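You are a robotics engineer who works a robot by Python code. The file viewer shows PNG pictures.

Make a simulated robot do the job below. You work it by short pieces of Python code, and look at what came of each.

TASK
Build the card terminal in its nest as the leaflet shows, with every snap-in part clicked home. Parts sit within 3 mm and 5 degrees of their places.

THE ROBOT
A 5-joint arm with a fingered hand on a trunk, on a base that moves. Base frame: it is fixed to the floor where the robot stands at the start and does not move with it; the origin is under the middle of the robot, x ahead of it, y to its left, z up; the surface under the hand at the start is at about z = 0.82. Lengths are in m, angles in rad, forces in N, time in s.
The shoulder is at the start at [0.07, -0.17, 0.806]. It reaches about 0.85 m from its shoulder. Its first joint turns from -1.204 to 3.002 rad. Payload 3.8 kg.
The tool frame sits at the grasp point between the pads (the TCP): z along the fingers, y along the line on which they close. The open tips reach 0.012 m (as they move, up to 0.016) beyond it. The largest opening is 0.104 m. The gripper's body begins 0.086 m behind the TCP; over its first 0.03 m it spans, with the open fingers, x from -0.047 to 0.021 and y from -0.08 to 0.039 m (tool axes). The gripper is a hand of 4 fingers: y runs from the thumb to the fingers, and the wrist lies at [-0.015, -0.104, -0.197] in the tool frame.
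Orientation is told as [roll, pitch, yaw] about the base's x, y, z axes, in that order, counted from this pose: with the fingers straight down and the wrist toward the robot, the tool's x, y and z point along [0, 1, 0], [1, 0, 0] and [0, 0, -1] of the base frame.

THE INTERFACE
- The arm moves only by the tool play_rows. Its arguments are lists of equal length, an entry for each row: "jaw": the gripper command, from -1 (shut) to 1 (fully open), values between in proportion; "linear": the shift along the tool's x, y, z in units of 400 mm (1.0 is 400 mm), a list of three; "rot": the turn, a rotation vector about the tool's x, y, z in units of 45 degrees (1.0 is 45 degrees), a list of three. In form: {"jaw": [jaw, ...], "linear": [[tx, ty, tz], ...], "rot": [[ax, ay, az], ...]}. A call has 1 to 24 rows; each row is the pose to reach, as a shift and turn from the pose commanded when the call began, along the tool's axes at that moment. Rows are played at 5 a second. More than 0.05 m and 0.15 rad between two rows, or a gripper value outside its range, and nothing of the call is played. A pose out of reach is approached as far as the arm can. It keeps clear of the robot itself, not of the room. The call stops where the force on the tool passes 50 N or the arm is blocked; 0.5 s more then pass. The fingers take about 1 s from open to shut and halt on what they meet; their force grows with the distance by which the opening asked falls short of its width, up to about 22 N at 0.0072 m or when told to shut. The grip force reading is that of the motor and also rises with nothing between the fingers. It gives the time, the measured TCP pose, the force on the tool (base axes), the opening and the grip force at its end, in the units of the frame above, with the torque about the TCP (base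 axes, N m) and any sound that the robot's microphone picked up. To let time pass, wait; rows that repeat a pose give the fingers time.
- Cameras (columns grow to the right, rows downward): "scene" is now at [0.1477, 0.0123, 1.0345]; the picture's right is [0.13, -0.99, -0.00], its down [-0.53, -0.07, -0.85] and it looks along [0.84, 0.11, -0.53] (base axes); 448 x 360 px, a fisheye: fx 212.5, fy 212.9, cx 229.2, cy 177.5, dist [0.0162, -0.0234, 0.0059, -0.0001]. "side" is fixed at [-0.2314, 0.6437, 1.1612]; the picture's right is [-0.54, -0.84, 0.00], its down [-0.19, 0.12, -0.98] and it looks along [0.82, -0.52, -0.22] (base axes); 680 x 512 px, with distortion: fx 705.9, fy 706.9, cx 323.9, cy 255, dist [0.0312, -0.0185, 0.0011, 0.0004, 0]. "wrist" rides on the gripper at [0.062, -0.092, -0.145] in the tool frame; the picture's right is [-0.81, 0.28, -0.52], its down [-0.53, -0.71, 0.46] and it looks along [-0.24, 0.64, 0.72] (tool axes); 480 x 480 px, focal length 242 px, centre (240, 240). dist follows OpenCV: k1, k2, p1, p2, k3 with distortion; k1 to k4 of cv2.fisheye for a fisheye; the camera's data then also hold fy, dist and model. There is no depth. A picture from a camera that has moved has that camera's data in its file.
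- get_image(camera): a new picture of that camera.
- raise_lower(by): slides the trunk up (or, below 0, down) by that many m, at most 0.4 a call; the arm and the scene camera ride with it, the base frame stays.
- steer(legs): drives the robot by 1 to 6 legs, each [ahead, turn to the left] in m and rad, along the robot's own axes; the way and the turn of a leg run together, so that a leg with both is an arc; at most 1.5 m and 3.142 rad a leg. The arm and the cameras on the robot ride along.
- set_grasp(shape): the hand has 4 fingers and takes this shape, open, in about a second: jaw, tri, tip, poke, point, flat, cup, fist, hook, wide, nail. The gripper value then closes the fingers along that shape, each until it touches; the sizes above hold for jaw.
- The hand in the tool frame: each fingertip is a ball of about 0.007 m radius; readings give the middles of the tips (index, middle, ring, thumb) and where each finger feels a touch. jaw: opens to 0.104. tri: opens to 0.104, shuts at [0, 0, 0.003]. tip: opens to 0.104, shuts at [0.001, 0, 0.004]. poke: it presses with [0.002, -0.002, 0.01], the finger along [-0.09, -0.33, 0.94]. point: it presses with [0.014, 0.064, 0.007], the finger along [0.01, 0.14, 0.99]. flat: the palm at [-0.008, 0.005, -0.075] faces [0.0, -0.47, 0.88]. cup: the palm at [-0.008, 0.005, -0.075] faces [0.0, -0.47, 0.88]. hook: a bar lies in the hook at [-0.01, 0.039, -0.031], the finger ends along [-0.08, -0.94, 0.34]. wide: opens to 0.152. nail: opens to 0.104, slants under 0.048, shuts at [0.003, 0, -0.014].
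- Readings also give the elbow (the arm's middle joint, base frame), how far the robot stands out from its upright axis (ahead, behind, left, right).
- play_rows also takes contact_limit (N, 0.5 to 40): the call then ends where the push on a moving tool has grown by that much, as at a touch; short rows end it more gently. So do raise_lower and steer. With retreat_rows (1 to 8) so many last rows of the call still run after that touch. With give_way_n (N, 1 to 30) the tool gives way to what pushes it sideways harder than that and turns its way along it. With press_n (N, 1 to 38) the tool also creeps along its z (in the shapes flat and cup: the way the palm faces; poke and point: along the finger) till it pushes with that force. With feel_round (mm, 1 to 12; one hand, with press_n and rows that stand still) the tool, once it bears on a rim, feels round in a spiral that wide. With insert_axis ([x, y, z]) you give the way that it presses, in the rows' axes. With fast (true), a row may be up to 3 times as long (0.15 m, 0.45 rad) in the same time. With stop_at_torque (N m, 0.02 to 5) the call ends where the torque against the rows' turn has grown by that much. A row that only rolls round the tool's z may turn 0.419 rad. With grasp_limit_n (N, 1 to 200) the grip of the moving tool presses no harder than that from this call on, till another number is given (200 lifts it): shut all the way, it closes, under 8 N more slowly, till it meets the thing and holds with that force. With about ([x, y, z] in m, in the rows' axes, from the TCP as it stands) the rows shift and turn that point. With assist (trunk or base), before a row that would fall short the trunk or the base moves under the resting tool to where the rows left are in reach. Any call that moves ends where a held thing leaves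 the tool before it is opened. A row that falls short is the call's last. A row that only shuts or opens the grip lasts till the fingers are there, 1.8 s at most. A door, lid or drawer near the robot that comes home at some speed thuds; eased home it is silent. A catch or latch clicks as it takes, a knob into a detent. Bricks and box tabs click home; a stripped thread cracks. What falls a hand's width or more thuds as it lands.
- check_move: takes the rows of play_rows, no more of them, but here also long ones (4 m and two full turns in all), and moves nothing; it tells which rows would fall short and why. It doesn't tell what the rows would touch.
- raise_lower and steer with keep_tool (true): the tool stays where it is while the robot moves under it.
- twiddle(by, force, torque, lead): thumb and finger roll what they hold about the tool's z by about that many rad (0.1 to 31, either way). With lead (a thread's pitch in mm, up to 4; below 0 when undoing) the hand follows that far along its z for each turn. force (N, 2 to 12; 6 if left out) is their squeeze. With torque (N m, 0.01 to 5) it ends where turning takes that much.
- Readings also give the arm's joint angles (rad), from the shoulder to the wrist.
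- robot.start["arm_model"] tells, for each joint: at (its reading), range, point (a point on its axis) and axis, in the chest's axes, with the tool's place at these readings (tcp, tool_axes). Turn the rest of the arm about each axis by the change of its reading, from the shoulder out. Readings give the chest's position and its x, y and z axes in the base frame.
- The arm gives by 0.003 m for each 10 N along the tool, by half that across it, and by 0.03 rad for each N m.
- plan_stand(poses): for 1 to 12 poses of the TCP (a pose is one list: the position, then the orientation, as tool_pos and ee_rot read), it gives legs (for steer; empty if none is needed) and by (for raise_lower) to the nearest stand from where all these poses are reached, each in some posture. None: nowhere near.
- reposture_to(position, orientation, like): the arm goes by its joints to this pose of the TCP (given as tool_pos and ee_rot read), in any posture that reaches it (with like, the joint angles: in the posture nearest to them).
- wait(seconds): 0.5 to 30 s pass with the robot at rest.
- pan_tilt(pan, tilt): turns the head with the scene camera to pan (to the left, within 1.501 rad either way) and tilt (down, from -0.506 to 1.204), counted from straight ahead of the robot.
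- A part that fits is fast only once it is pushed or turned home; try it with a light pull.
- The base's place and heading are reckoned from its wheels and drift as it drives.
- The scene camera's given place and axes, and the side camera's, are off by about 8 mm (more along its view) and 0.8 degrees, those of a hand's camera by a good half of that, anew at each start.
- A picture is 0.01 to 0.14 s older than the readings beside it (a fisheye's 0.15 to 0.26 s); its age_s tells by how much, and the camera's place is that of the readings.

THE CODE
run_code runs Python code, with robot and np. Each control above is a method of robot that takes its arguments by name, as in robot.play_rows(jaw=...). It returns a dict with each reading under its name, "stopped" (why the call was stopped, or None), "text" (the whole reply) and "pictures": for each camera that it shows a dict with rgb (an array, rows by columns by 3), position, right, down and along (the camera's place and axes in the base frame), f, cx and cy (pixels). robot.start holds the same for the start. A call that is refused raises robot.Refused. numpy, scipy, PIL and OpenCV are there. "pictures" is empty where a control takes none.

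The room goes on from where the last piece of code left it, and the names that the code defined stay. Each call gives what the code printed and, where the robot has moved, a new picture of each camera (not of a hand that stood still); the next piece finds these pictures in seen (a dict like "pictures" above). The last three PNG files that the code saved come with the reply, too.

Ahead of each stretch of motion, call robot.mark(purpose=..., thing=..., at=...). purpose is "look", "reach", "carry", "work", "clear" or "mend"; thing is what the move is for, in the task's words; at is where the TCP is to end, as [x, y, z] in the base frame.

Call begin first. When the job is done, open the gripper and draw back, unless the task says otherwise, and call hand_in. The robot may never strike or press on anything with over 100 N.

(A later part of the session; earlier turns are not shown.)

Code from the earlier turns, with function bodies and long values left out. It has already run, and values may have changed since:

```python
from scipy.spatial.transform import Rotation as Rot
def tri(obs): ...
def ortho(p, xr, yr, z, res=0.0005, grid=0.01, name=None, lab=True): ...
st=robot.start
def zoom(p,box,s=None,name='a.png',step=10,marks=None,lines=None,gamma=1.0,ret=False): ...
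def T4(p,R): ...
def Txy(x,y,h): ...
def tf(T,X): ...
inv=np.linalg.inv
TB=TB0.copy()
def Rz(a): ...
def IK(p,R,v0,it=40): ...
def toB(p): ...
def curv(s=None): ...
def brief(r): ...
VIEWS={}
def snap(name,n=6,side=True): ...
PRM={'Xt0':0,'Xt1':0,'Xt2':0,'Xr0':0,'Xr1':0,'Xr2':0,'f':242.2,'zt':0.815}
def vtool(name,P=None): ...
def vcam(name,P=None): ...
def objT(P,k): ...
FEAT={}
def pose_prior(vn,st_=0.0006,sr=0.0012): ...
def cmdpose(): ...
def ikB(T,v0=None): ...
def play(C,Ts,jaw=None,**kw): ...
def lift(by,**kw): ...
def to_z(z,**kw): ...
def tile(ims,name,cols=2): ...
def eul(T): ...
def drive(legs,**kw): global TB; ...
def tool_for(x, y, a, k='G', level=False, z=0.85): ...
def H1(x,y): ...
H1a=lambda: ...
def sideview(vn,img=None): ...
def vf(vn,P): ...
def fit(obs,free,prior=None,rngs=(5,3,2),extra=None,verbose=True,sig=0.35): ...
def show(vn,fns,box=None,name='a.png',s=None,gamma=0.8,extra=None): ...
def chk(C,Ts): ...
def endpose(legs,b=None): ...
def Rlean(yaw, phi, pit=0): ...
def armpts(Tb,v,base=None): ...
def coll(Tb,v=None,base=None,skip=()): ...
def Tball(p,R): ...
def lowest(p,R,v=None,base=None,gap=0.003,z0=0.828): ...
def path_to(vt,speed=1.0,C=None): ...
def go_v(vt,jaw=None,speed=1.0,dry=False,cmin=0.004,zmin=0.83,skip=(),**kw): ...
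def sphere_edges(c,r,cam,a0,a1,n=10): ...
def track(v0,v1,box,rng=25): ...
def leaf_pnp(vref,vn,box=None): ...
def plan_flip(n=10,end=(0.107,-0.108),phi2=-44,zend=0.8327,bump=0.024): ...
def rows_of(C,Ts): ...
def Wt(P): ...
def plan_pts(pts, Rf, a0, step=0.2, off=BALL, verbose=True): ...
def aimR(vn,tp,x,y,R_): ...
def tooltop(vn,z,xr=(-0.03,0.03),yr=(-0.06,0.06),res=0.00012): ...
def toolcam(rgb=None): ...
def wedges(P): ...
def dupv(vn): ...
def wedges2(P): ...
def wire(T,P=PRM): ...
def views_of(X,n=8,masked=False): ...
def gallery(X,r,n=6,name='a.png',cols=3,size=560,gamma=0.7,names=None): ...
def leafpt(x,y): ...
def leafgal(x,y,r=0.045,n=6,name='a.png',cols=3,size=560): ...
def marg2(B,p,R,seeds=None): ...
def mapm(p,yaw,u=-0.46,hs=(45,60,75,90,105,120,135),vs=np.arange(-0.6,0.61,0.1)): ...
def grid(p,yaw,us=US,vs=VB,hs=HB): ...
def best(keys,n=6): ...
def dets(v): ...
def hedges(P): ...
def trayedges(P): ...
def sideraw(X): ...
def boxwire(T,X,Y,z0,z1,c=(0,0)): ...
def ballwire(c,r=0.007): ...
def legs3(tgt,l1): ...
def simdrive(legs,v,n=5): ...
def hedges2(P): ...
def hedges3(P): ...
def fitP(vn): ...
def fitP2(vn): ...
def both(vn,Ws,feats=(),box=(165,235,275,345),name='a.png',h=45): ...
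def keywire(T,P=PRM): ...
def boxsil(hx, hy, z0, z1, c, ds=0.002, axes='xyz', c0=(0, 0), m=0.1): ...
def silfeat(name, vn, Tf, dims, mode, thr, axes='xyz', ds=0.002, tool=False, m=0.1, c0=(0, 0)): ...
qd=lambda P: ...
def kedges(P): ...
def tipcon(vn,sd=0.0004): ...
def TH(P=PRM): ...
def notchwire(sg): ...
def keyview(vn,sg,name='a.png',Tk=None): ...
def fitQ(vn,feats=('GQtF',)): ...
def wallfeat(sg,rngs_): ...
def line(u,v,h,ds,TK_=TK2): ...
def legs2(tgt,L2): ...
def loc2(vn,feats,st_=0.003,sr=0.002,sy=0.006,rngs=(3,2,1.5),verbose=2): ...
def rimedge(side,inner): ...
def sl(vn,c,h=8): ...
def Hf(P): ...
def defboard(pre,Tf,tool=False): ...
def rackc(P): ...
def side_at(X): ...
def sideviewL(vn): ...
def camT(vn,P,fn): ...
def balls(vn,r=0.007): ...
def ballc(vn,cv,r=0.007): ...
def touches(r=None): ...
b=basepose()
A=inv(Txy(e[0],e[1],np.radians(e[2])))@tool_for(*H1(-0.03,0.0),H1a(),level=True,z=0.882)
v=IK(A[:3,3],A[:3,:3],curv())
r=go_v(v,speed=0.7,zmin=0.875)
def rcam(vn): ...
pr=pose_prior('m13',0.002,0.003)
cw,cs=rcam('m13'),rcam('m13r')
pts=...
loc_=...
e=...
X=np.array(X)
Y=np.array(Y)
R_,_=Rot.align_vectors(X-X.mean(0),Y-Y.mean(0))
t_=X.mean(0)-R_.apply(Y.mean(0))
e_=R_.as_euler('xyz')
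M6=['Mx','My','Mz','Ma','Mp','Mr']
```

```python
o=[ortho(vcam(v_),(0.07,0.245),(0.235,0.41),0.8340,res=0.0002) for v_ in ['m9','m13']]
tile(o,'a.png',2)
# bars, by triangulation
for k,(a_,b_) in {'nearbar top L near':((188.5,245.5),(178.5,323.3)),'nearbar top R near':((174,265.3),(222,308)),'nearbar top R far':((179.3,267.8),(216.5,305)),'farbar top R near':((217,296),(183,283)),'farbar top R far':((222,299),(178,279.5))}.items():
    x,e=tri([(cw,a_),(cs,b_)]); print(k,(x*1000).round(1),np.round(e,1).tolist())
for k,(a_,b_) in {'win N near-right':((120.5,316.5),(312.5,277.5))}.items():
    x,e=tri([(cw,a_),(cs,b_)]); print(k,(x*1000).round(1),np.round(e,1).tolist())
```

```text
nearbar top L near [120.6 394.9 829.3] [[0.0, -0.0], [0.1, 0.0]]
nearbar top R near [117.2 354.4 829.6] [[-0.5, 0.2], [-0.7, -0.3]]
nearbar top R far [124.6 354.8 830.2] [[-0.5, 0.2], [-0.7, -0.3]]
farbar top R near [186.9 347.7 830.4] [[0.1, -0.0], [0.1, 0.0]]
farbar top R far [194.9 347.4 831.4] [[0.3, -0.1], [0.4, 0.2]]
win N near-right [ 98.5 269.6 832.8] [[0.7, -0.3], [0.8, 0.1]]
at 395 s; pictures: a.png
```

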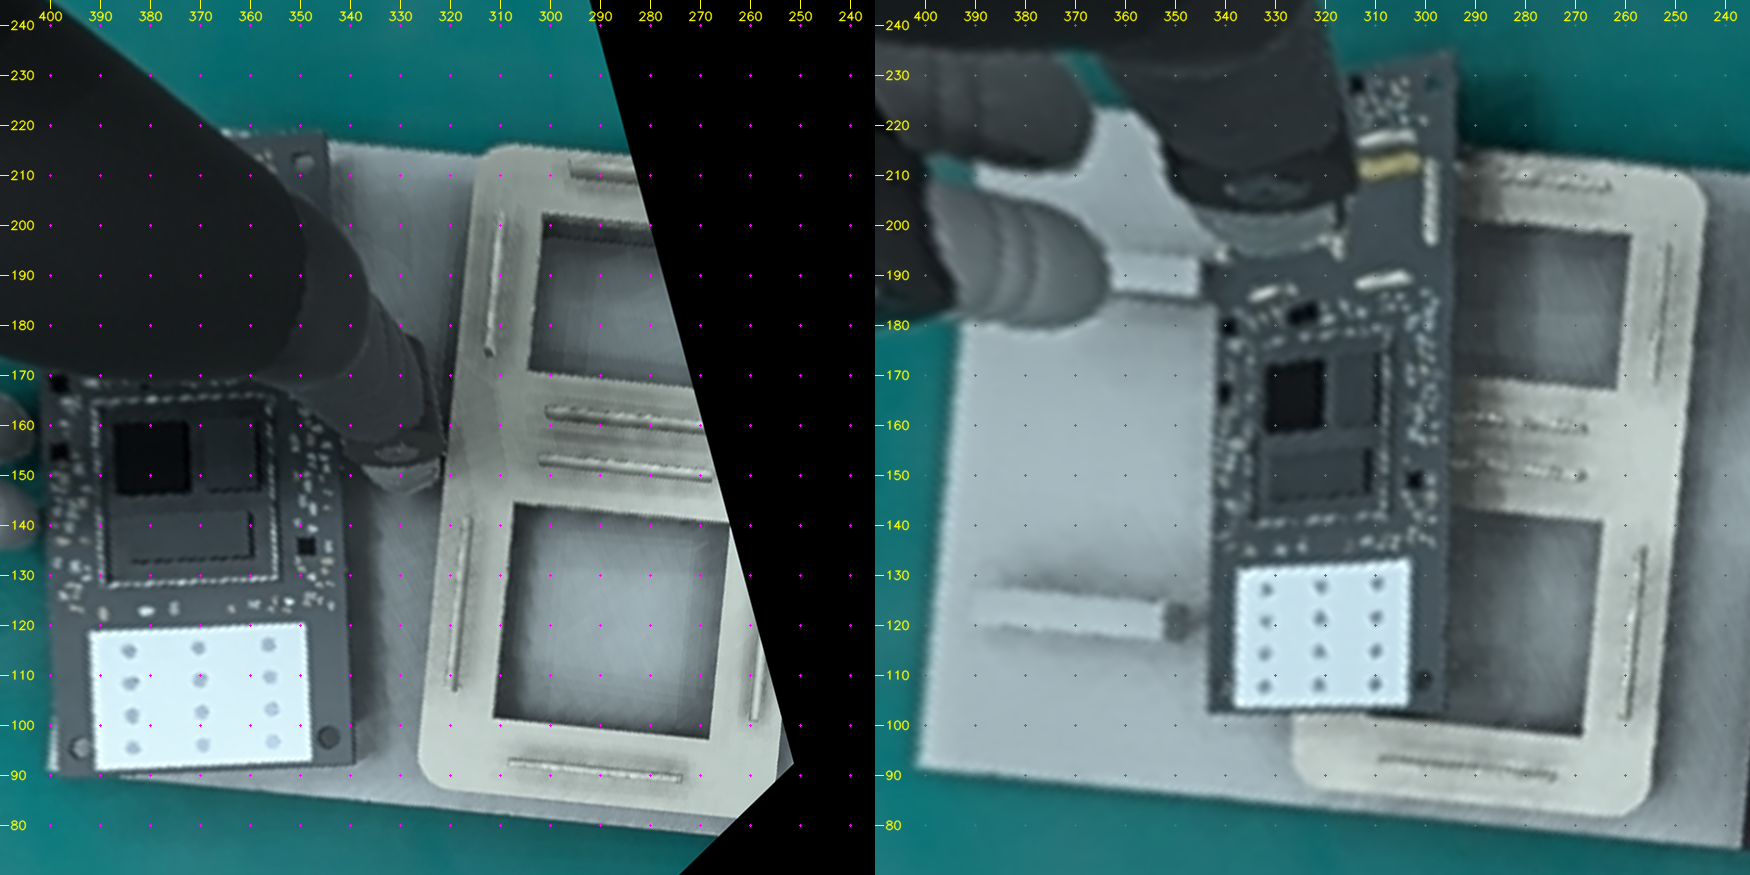

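```python
def hreq(x,y,z,yaw,phi=0,pit=0,tp=(0,0,0.012)):
    R=Rlean(yaw,phi,pit); return ikB(inv(TB)@T4(np.array([x,y,z])-R@np.array(tp),R))
h0=hreq(0.166,0.296,0.837,90)[5]
for a_ in [(0.166,0.316,0.837,90),(0.156,0.296,0.837,90),(0.166,0.296,0.837,85),(0.166,0.296,0.837,90,5),(0.166,0.296,0.837,90,0,5)]: print(a_,((h0-hreq(*a_)[5])*1000).round(1))
```

```text
(0.166, 0.316, 0.837, 90) 17.5
(0.156, 0.296, 0.837, 90) -11.1
(0.166, 0.296, 0.837, 85) -9.4
(0.166, 0.296, 0.837, 90, 5) -17.3
(0.166, 0.296, 0.837, 90, 0, 5) -13.1
at 395 s; pictures: none, as the robot has not moved
```

```python
robot.mark(purpose='mend',thing='main board',at=list(toB([0.166,0.296,0.85])))
TP=np.array([0,0,0.012])
def Tat(x,y,z,yaw,phi=0,pit=0,tp=TP):
    R=Rlean(yaw,phi,pit); return T4(np.array([x,y,z])-R@np.array(tp),R)
v=ikB(inv(TB)@Tat(0.166,0.2955,0.86,90,0,-3.5))
go_v(v,jaw=-1,grasp_limit_n=10,zmin=0.88)
to_z(0.868)
snap('m14'); sideviewL('m14')
pr=pose_prior('m14',0.002,0.003)
fit([('m14',f) for f in ['Mpad','MtR','ZbN','ZtL']],list(pr),pr,rngs=(4,3,2,1.5),verbose=2)
print(eul(vtool('m14')),tf(vtool('m14'),TP),st['fingertips'])
```

```text
rows 1 z min 0.9732 max 0.9732 end 0.9732 (0.1276, 'rack', 0) every row is in reach
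t 395.5 stop None | tcp [165.4 299.5 975.3] rpy [ 0.11 -3.5  90.08] | F [0.8, 0.4, -0.2] M [-0.03, -0.02, -0.03] | w 0.0 gf 9.8 | base [-487.   273.9] 46.32 chest 1.2781
   >> joints allow a turn about the tool's z of: [0.0, 0.0]
t 397.3 stop None | tcp [166.5 298.4 868. ] rpy [-0.06 -3.44 89.85] | F [0.0, -0.5, -0.6] M [-0.05, -0.03, -0.02] | w 0.0 gf 10.3 | base [-487.  274.] 46.31 chest 1.1711
m14:Mpad 48/48 0.13 | m14:MtR 18/24 0.57 | m14:ZbN 22/30 0.08 | m14:ZtL 18/30 0.06
m14.t0=0.12(0.13)  m14.t1=0.72(0.33)  m14.t2=-0.44(0.58)  m14.r0=0.01(0.12)  m14.r1=-0.06(0.14)  m14.r2=-0.00(0.09)
[166.6  299.08 867.56] mm [176.55   0.12 179.84] deg [0.1666 0.2998 0.8556] [[0.009, 0.0027, 0.0043], [-0.0089, 0.0022, 0.0027], [-0.025, -0.0037, -0.064], [-0.0003, -0.0045, 0.0022]]
at 397 s; pictures: scene, wrist, side
```

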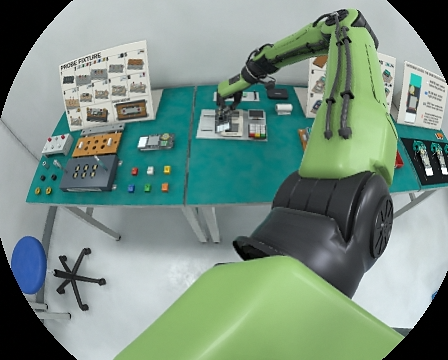

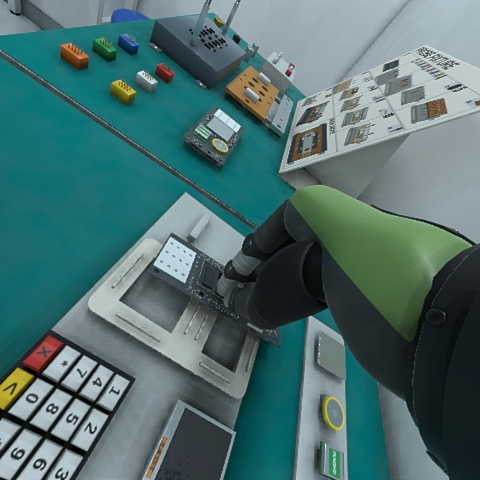

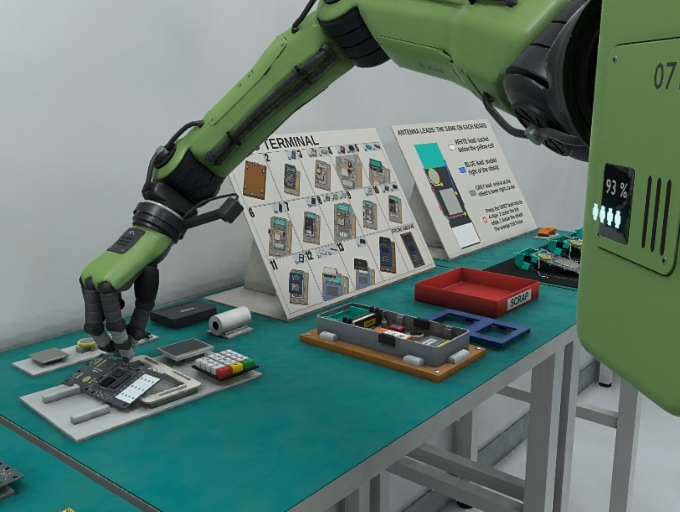

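```python
r=lift(-0.024,contact_limit=3)
snap('m15',n=3); sideviewL('m15')
zoom(VIEWS['m15r'],(130,200,340,340),8,'a.png',10,gamma=0.8);
```

```text
t 399.1 stop the force on the tool changed by as much as was asked; the commanded pose is now the measured one | tcp [166.5 297.5 852.8] rpy [ 0.   -3.55 89.96] | F [0.1, 0.1, 0.6] M [-0.02, 0.0, -0.01] | w 0.0 gf 10.2 | base [-487.   273.8] 46.33 chest 1.1567
   >> stopped: the force on the tool changed by as much as was asked; the commanded pose is now the measured one
at 399 s; pictures: scene, wrist, side, a.png
```

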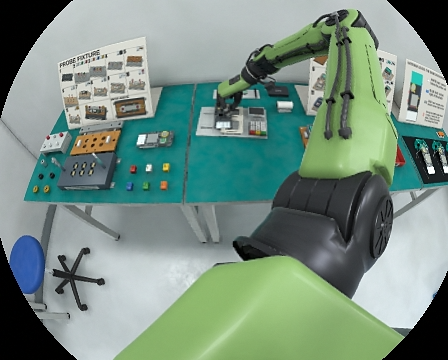

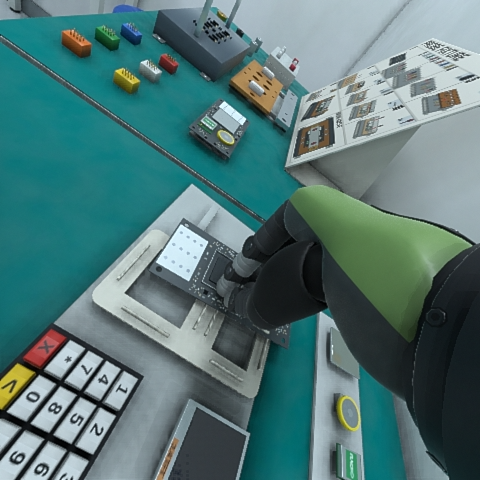

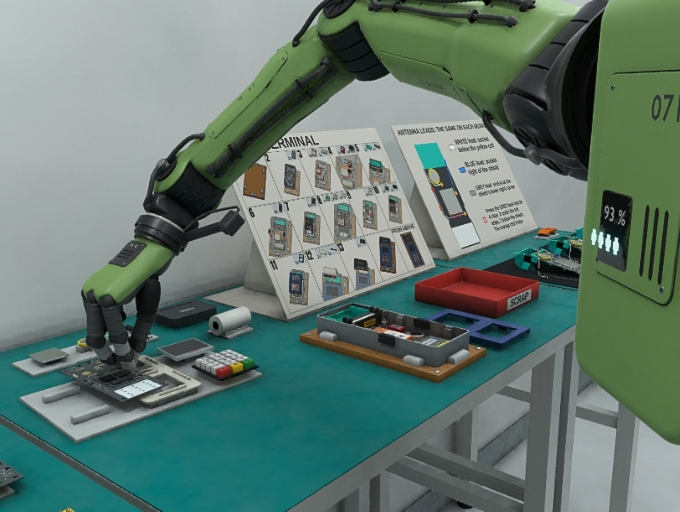

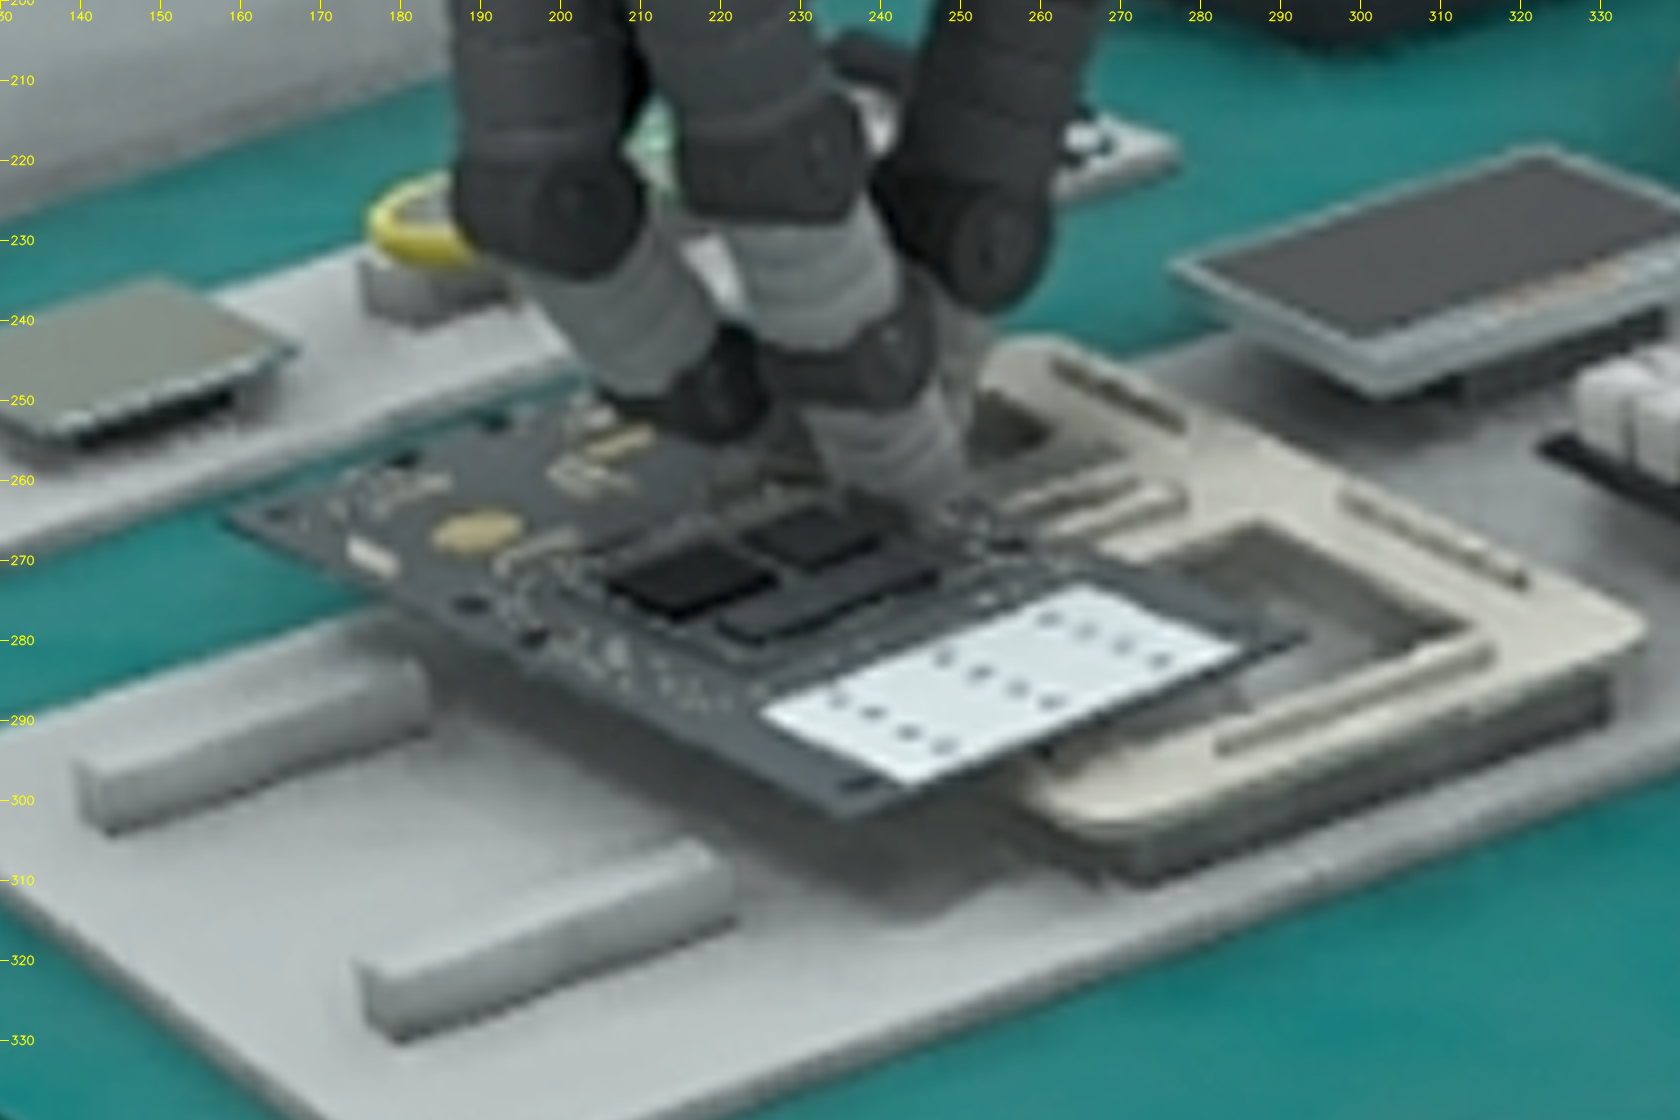

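```python
Mlean=objT(PRM,'M').copy()
pr=pose_prior('m15',0.002,0.003)
fit([('m15',f) for f in ['ZbN','ZtL','ZtF']],list(pr),pr,rngs=(4,3,2),verbose=2)
PRM.update({'Mr':-0.03,'Mp':0,'Mz':0.839,'My':0.319})
fit([('m15','Mpad'),('m15r','Mpad'),('m15r','Mgold')],M6,rngs=(6,4,3,2,1.5),verbose=2)
print((tf(objT(PRM,'M'),np.array([[-.064,.03,0],[.064,.03,0],[.064,-.03,0],[-.064,-.03,0]]))*1000).round(1))
print('tip in board',tf(inv(objT(PRM,'M'))@vtool('m15'),TP)*1000)
show('m15r',['Mpad','Mgold','MtL','MtR','MtF','MbN'],(130,230,340,340),'a.png',8,extra=ballc('m15','m15r',0.006));
```

```text
m15:ZbN 22/30 0.08 | m15:ZtL 17/30 0.03 | m15:ZtF 9/30 1.40
m15.t0=-0.80(0.16)  m15.t1=1.77(0.80)  m15.t2=-0.87(0.40)  m15.r0=0.00(0.16)  m15.r1=0.03(0.16)  m15.r2=-0.13(0.10)
m15:Mpad 48/48 0.17 | m15r:Mpad 48/48 0.30 | m15r:Mgold 14/14 0.22
Mx=165.60(0.09)  My=318.09(0.20)  Mz=837.19(0.13)  Ma=-0.48(0.24)  Mp=-0.01(0.16)  Mr=-0.24(0.30)
[[101.9 348.6 837.1]
 [229.9 347.6 837.1]
 [229.3 287.6 837.3]
 [101.4 288.6 837.3]]
tip in board [  0.2523 -18.0685   2.6865]
at 399 s; pictures: a.png
```

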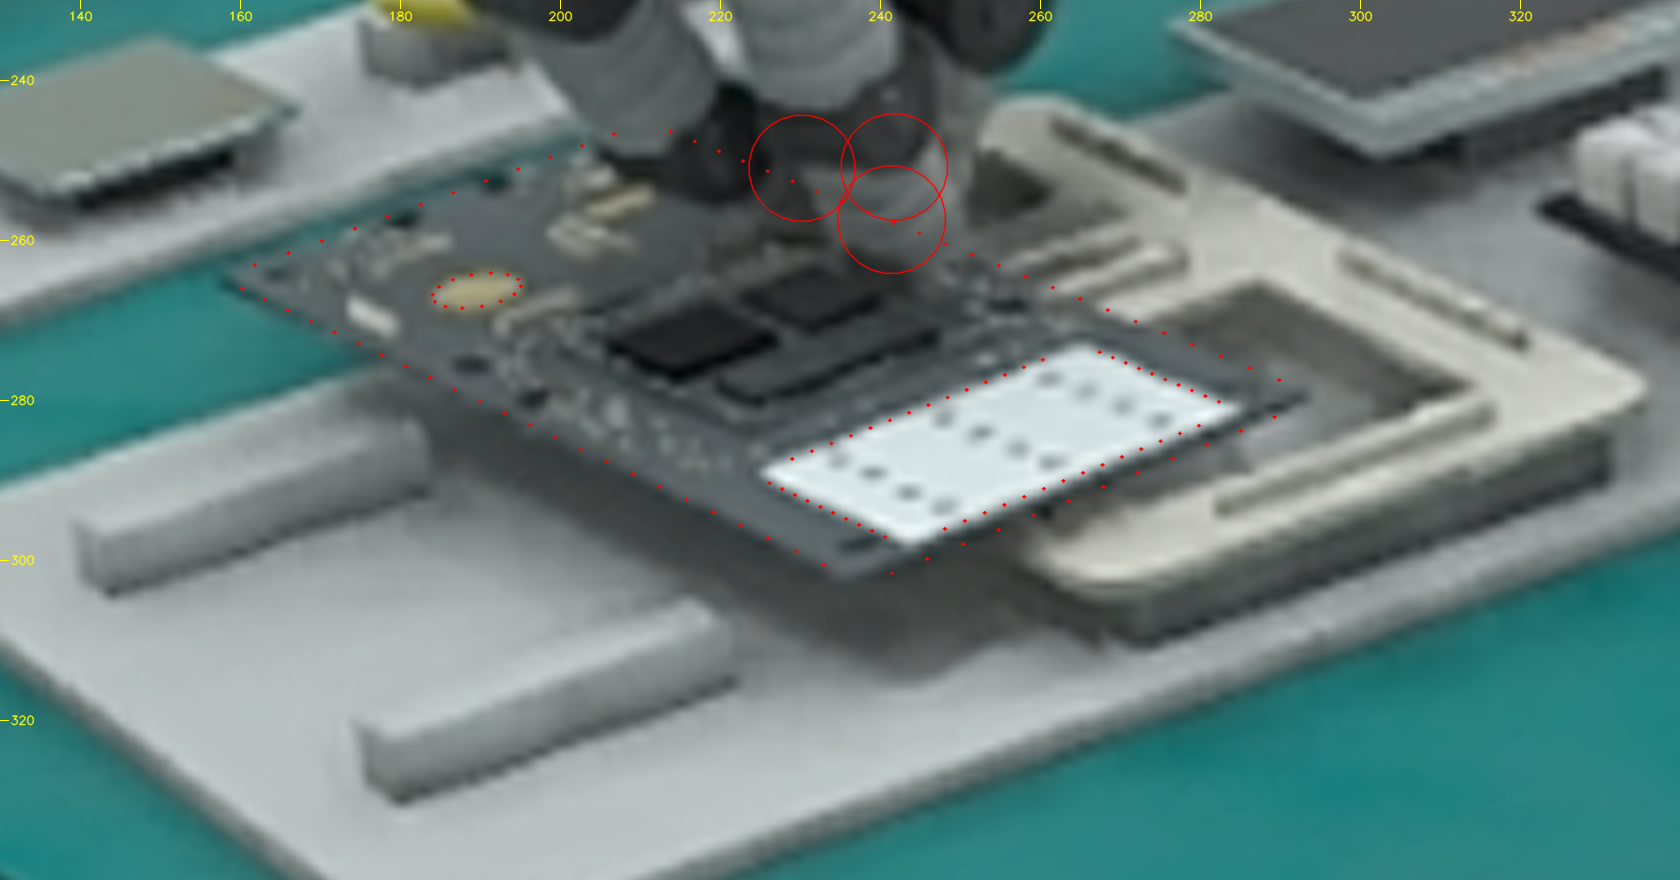

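```python
from scipy.optimize import brentq,newton
def stroke(ds,tp=TP,axis=(1,0,0),dry=False,dyaw=None,**kw):
    # ds: list of bench shifts (dx,dy,dz) of tool point tp from its commanded place; the hand rolls about `axis` (tool) to keep the trunk still
    C=cmdpose(); Tb0=TB@C; vc=ikB(C); p0=tf(Tb0,tp); Ts=[]; a=0.0; As=[]
    for i,d in enumerate(ds):
        Ry=Rz(np.radians(dyaw[i])) if dyaw is not None else np.eye(3)
        def Tof(a):
            R=Ry@Tb0[:3,:3]@Rot.from_rotvec(np.array(axis,float)*a).as_matrix(); return T4(p0+np.array(d)-R@tp,R)
        a=newton(lambda a: ikB(inv(TB)@Tof(a),vc)[5]-vc[5],a,x1=a+1e-3,tol=1e-6); As.append(a); Ts.append(inv(TB)@Tof(a))
    print('roll deg',np.degrees(As).round(1),chk(C,Ts[:24]))
    if dry: return
    r=play(C,Ts,None,**kw); brief(r); return r
ds=[(0,0,-0.001)]+[(-0.0004*i,0.003*i,-0.001-0.0007*max(0,i-4)/4) for i in range(1,9)]
stroke(ds,contact_limit=8)
snap('m16',n=3); sideviewL('m16')
zoom(VIEWS['m16r'],(130,200,340,340),8,'a.png',10,gamma=0.8);
```

```text
roll deg [0.4 1.3 2.2 3.  3.9 4.8 5.7 6.6 7.5] every row is in reach
t 401.5 stop None | tcp [163.4 323.3 850.7] rpy [ 0.17  4.13 90.13] | F [0.2, -0.5, 1.7] M [-0.01, 0.0, 0.0] | w 0.0 gf 5.4 | base [-487.   273.9] 46.32 chest 1.1567
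   >> joints allow a turn about the tool's z of: [0.0, 0.0]
at 402 s; pictures: scene, wrist, side, a.png
```

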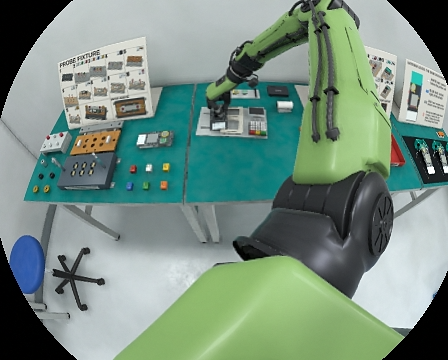

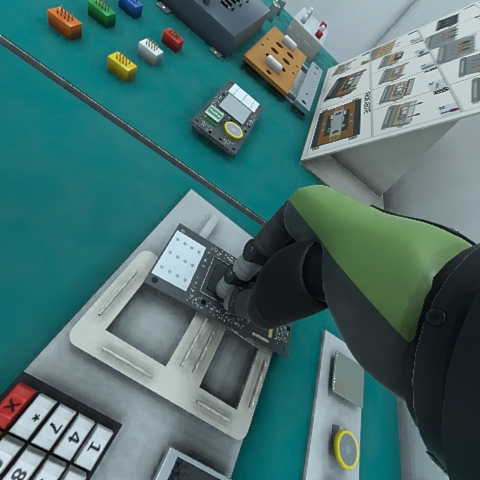

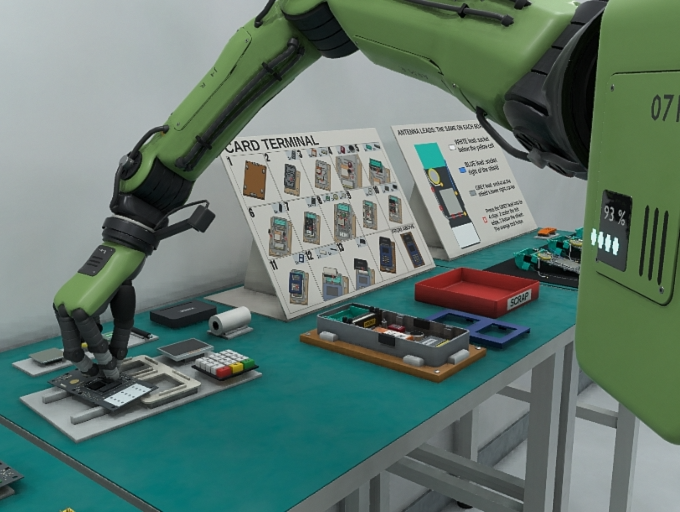

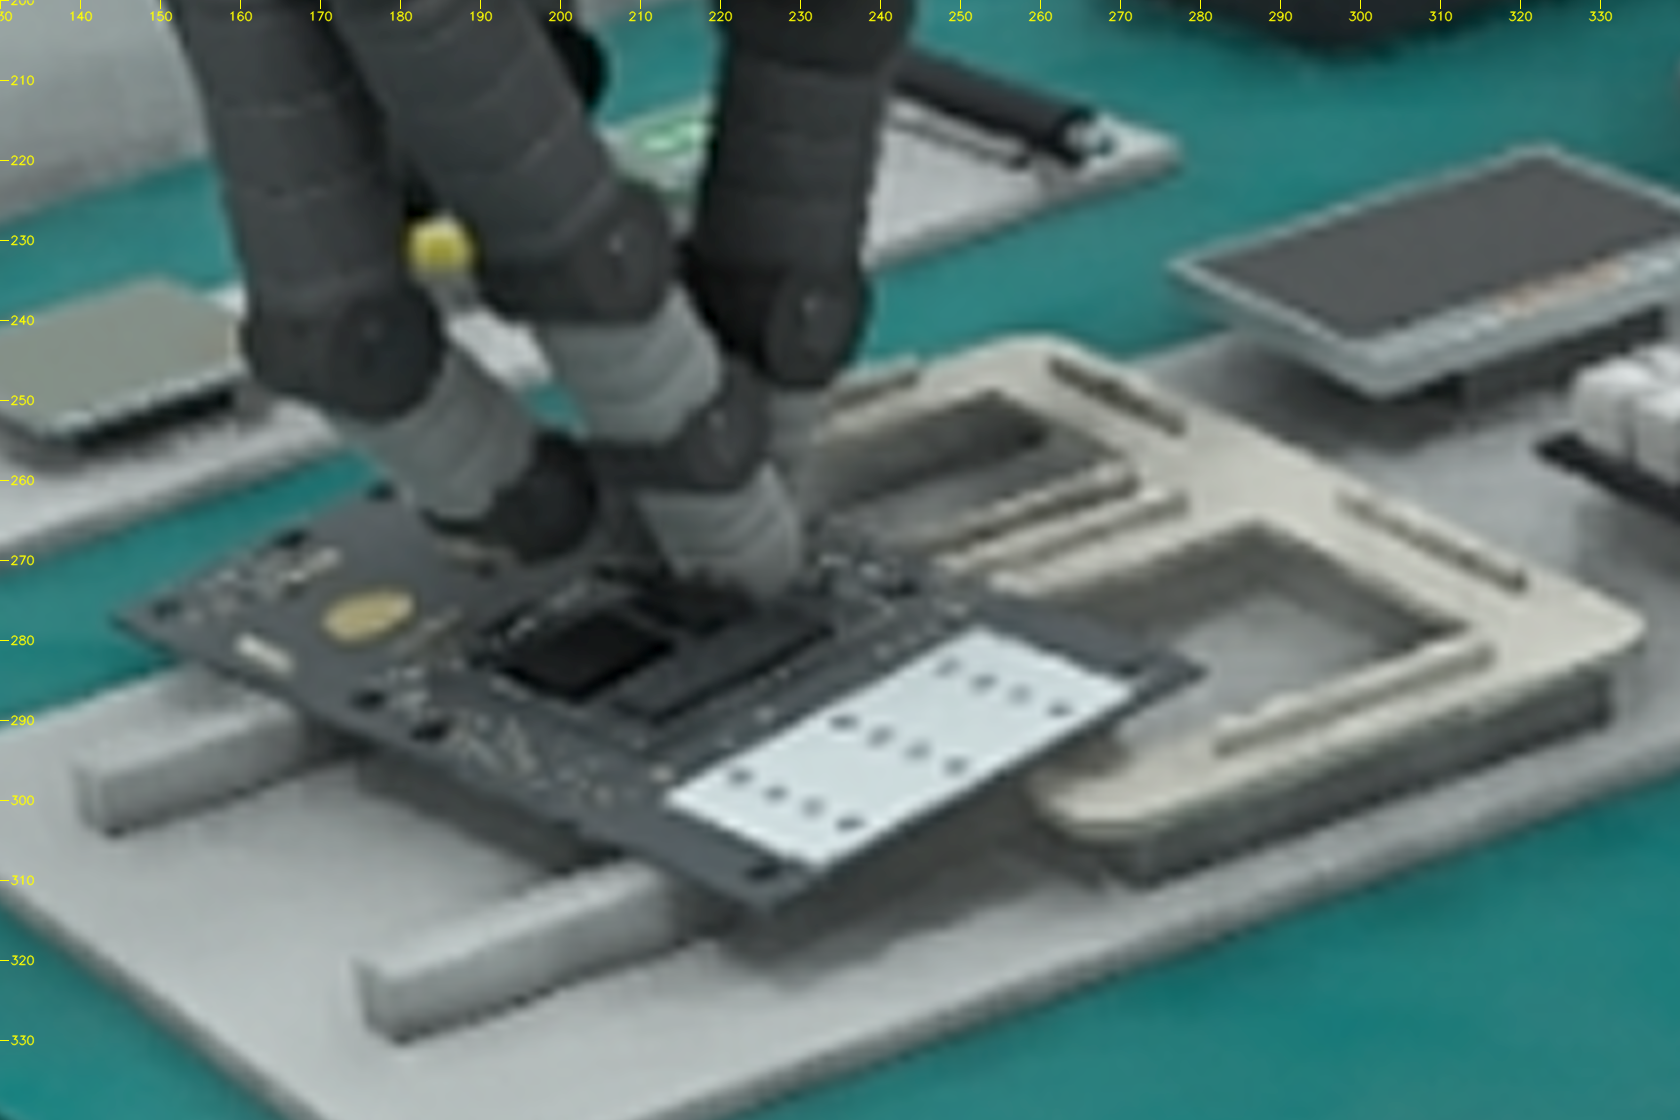

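```python
pr=pose_prior('m16',0.002,0.003)
fit([('m16',f) for f in ['ZbN','ZtL']],list(pr),pr,rngs=(4,3,2),verbose=2)
PRM.update({'Mr':-0.1,'Mp':0,'Mz':0.8345,'My':0.334,'Mx':0.163})
fit([('m16','Mpad'),('m16r','Mpad'),('m16r','Mgold')],M6,rngs=(6,4,3,2,1.5),verbose=2)
print((tf(objT(PRM,'M'),np.array([[-.064,.03,0],[.064,.03,0],[.064,-.03,0],[-.064,-.03,0]]))*1000).round(1))
print('tip in board',tf(inv(objT(PRM,'M'))@vtool('m16'),TP)*1000)
p=tf(objT(PRM,'M'),[0,0.022,0]); v=ikB(inv(TB)@Tat(p[0],p[1],0.86,90,0,-5)); go_v(v,dry=True,speed=0.4);
```

```text
m16:ZbN 22/30 0.10 | m16:ZtL 15/30 0.03
m16.t0=-0.71(0.16)  m16.t1=1.11(1.34)  m16.t2=1.01(1.51)  m16.r0=-0.00(0.17)  m16.r1=0.00(0.17)  m16.r2=-0.10(0.09)
m16:Mpad 48/48 0.13 | m16r:Mpad 48/48 0.28 | m16r:Mgold 14/14 0.21
Mx=163.38(0.09)  My=334.24(0.20)  Mz=835.08(0.13)  Ma=1.15(0.23)  Mp=0.80(0.15)  Mr=-5.72(0.31)
[[ 98.8 362.8 833. ]
 [226.7 365.4 831.2]
 [228.  305.7 837.2]
 [100.  303.1 839. ]]
tip in board [ -0.9556 -11.1158   3.5625]
rows 6 z min 0.8582 max 0.9147 end 0.9147 (0.0092, 'rack', 0) every row is in reach
at 402 s; pictures: scene, wrist, side
```

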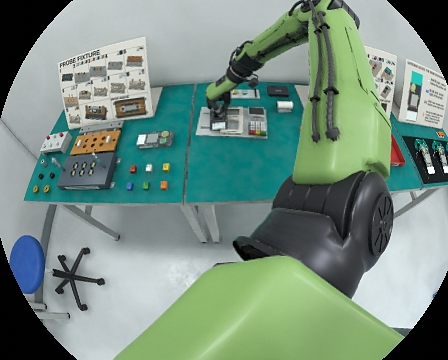

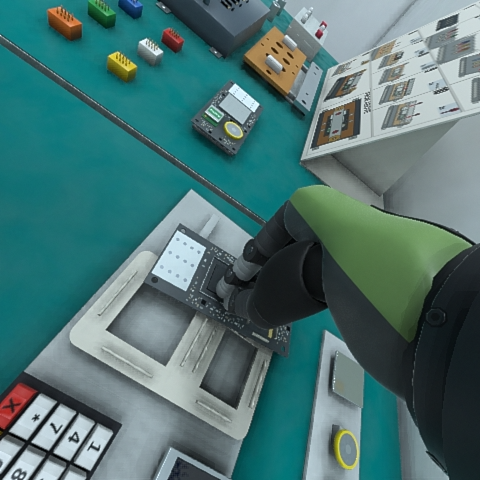

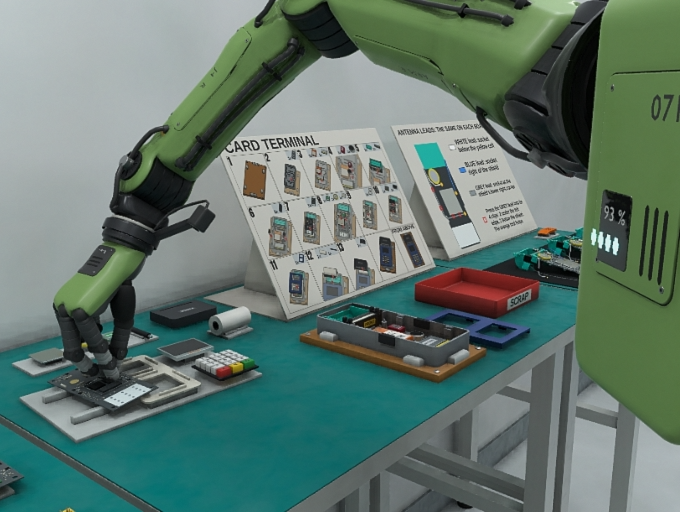

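```python
p=tf(objT(PRM,'M'),[0,0.013,0]); v=ikB(inv(TB)@Tat(p[0],p[1],0.86,90.5,0,-6))
go_v(v,speed=0.5,cmin=0.0)
to_z(0.856)
r=lift(-0.012,contact_limit=3)
assert r['stopped']
ds=[(0,0,-0.0014)]+[(-0.0005*i,0.0033*i,-0.0014-0.002*min(1,i/7)) for i in range(1,12)]
stroke(ds,contact_limit=9)
snap('m17',n=3); sideviewL('m17')
zoom(VIEWS['m17r'],(100,200,310,350),8,'a.png',10,gamma=0.8);
```

```text
rows 3 z min 0.8694 max 0.9071 end 0.9071 (0.0215, 'rack', 0) every row is in reach
t 403.4 stop None | tcp [163.7 345.2 908.8] rpy [ 0.06 -5.96 90.65] | F [-0.8, -0.2, -0.2] M [-0.02, 0.0, 0.0] | w 0.0 gf 9.8 | base [-486.9  274. ] 46.32 chest 1.1567
   >> joints allow a turn about the tool's z of: [0.0, 0.0]
t 405.0 stop None | tcp [161.7 346.7 855.8] rpy [ 0.06 -5.96 90.65] | F [0.2, 0.6, 0.3] M [0.0, 0.0, 0.0] | w 0.0 gf 9.8 | base [-486.9  274.2] 46.31 chest 1.1038
t 406.4 stop the force on the tool changed by as much as was asked; the commanded pose is now the measured one | tcp [162.5 346.5 851.2] rpy [ 0.17 -6.07 90.65] | F [0.2, 1.4, -0.7] M [0.0, 0.01, 0.02] | w 0.0 gf 10.0 | base [-487.   274.4] 46.3 chest 1.0971
   >> stopped: the force on the tool changed by as much as was asked; the commanded pose is now the measured one
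roll deg [ 0.5  1.9  3.2  4.5  5.8  7.   8.2  9.4 10.4 11.4 12.4 13.3] every row is in reach
t 411.2 stop None | tcp [156.7 385.1 848. ] rpy [ 0.    7.45 90.53] | F [-1.0, 0.1, 0.2] M [-0.04, 0.0, 0.02] | w 0.0 gf 9.8 | base [-487.   274.4] 46.3 chest 1.1016
   >> joints allow a turn about the tool's z of: [0.0, 0.0]
at 414 s; pictures: scene, wrist, side, a.png
```

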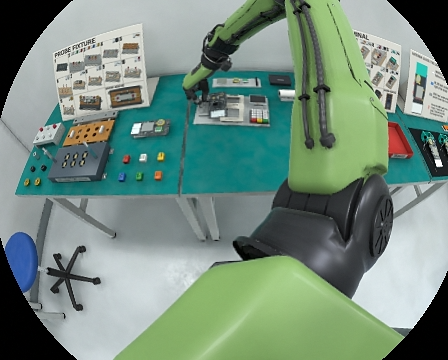

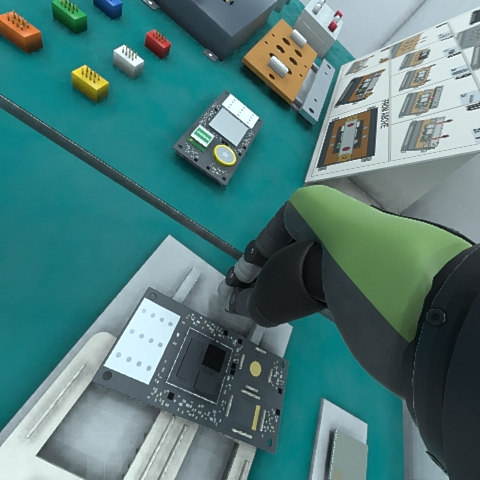

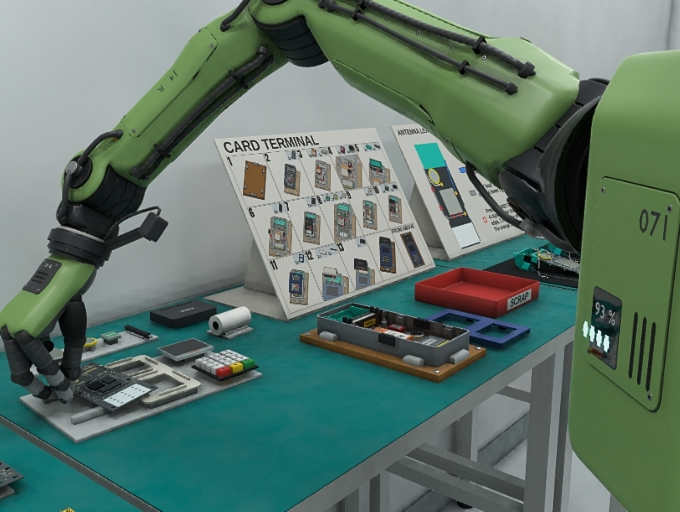

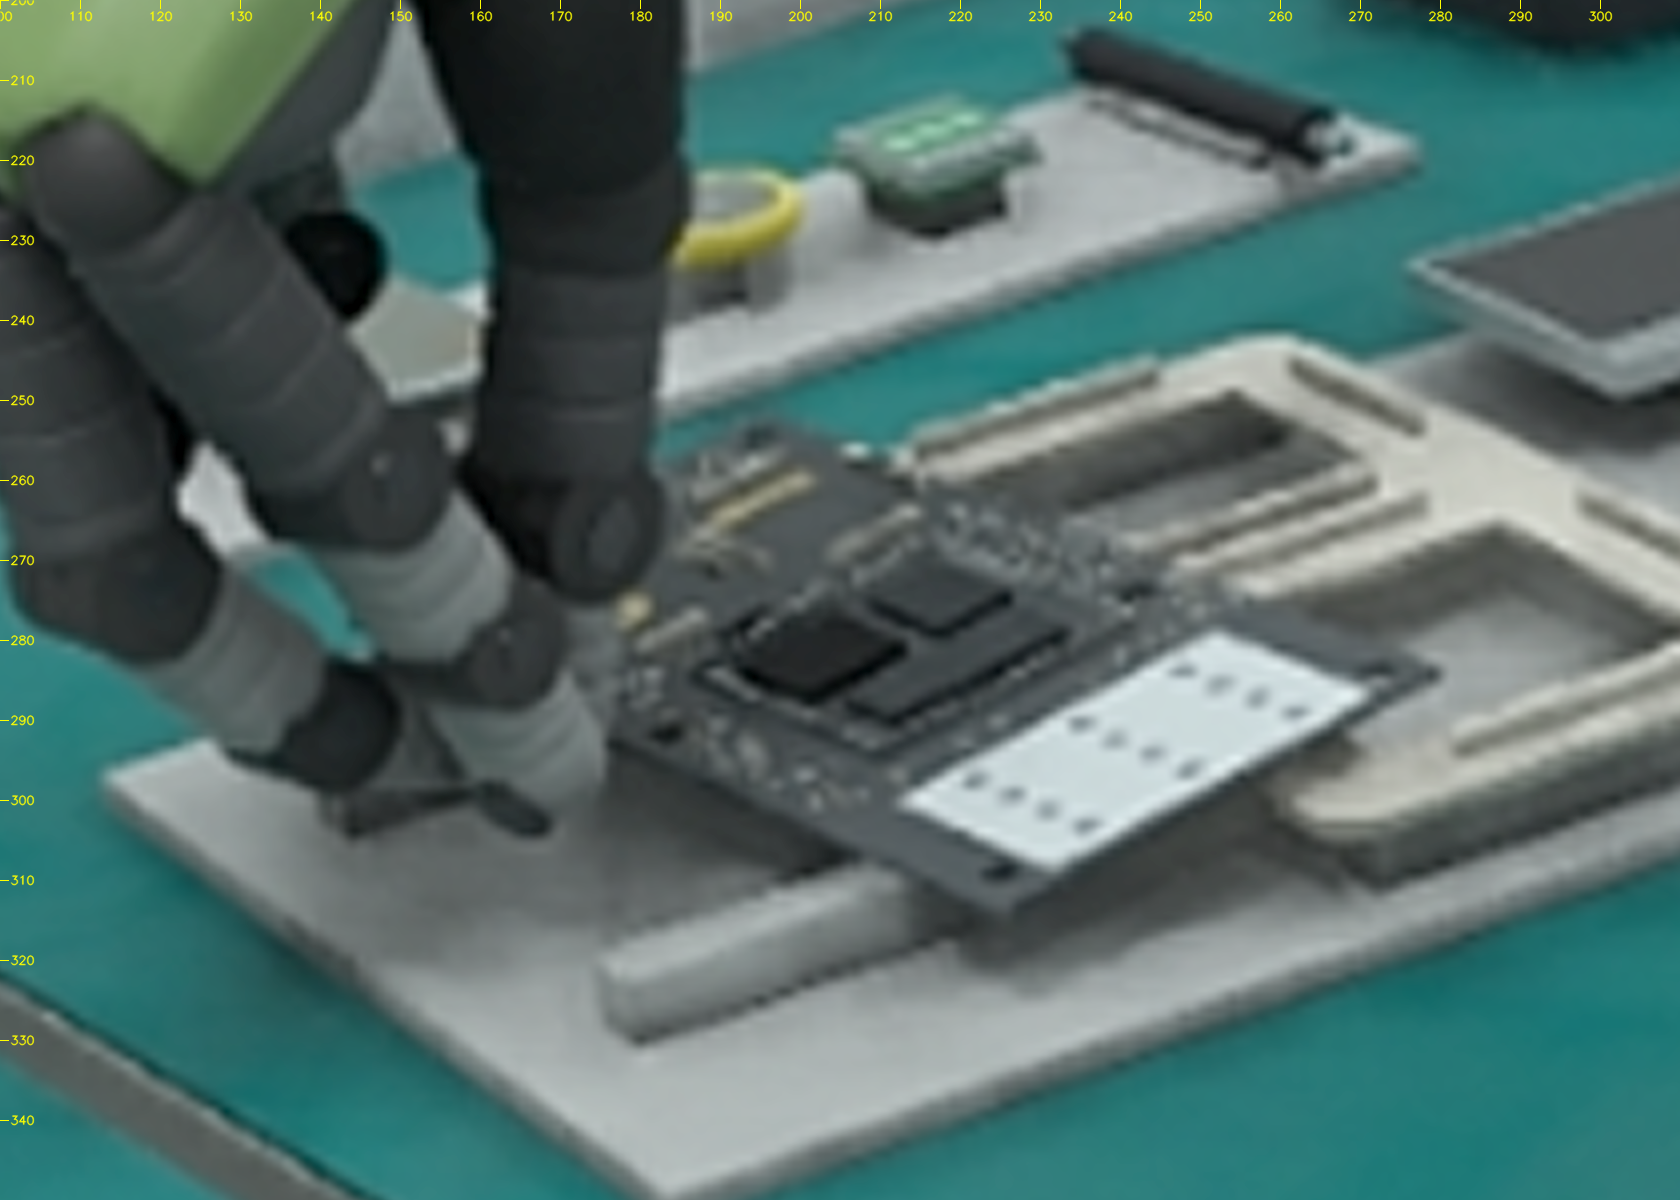

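```python
pr=pose_prior('m17',0.002,0.003)
fit([('m17',f) for f in ['ZbN','ZtL','Mpad','Mgold']],list(pr),pr,rngs=(4,3,2),verbose=2)
def objcam(vn,T):
    c=vcam(vn); A=inv(T)@c['T']; return {**c,'position':A[:3,3],'right':A[:3,0],'down':A[:3,1],'along':A[:3,2],'T':A}
o=[ortho(objcam('m17',objT(PRM,'M')),(-0.068,0.068),(-0.035,0.035),z_,res=0.0001) for z_ in (0,)]+[ortho(objcam('m13',Mlean),(-0.068,0.068),(-0.035,0.035),0,res=0.0001)]
tile(o,'a.png',2); print(objcam('m17',objT(PRM,'M'))['position'],objcam('m13',Mlean)['position'])
Mbridge=objT(PRM,'M').copy()
```

```text
m17:ZbN 18/30 0.13 | m17:ZtL 12/30 0.16 | m17:Mpad 48/48 0.19 | m17:Mgold 14/14 0.31
m17.t0=-0.32(0.11)  m17.t1=0.23(0.09)  m17.t2=1.45(0.26)  m17.r0=0.11(0.15)  m17.r1=0.25(0.14)  m17.r2=-0.02(0.08)
[-0.0727 -0.0341  0.1714] [-0.0741 -0.216   0.2097]
at 414 s; pictures: a.png
```

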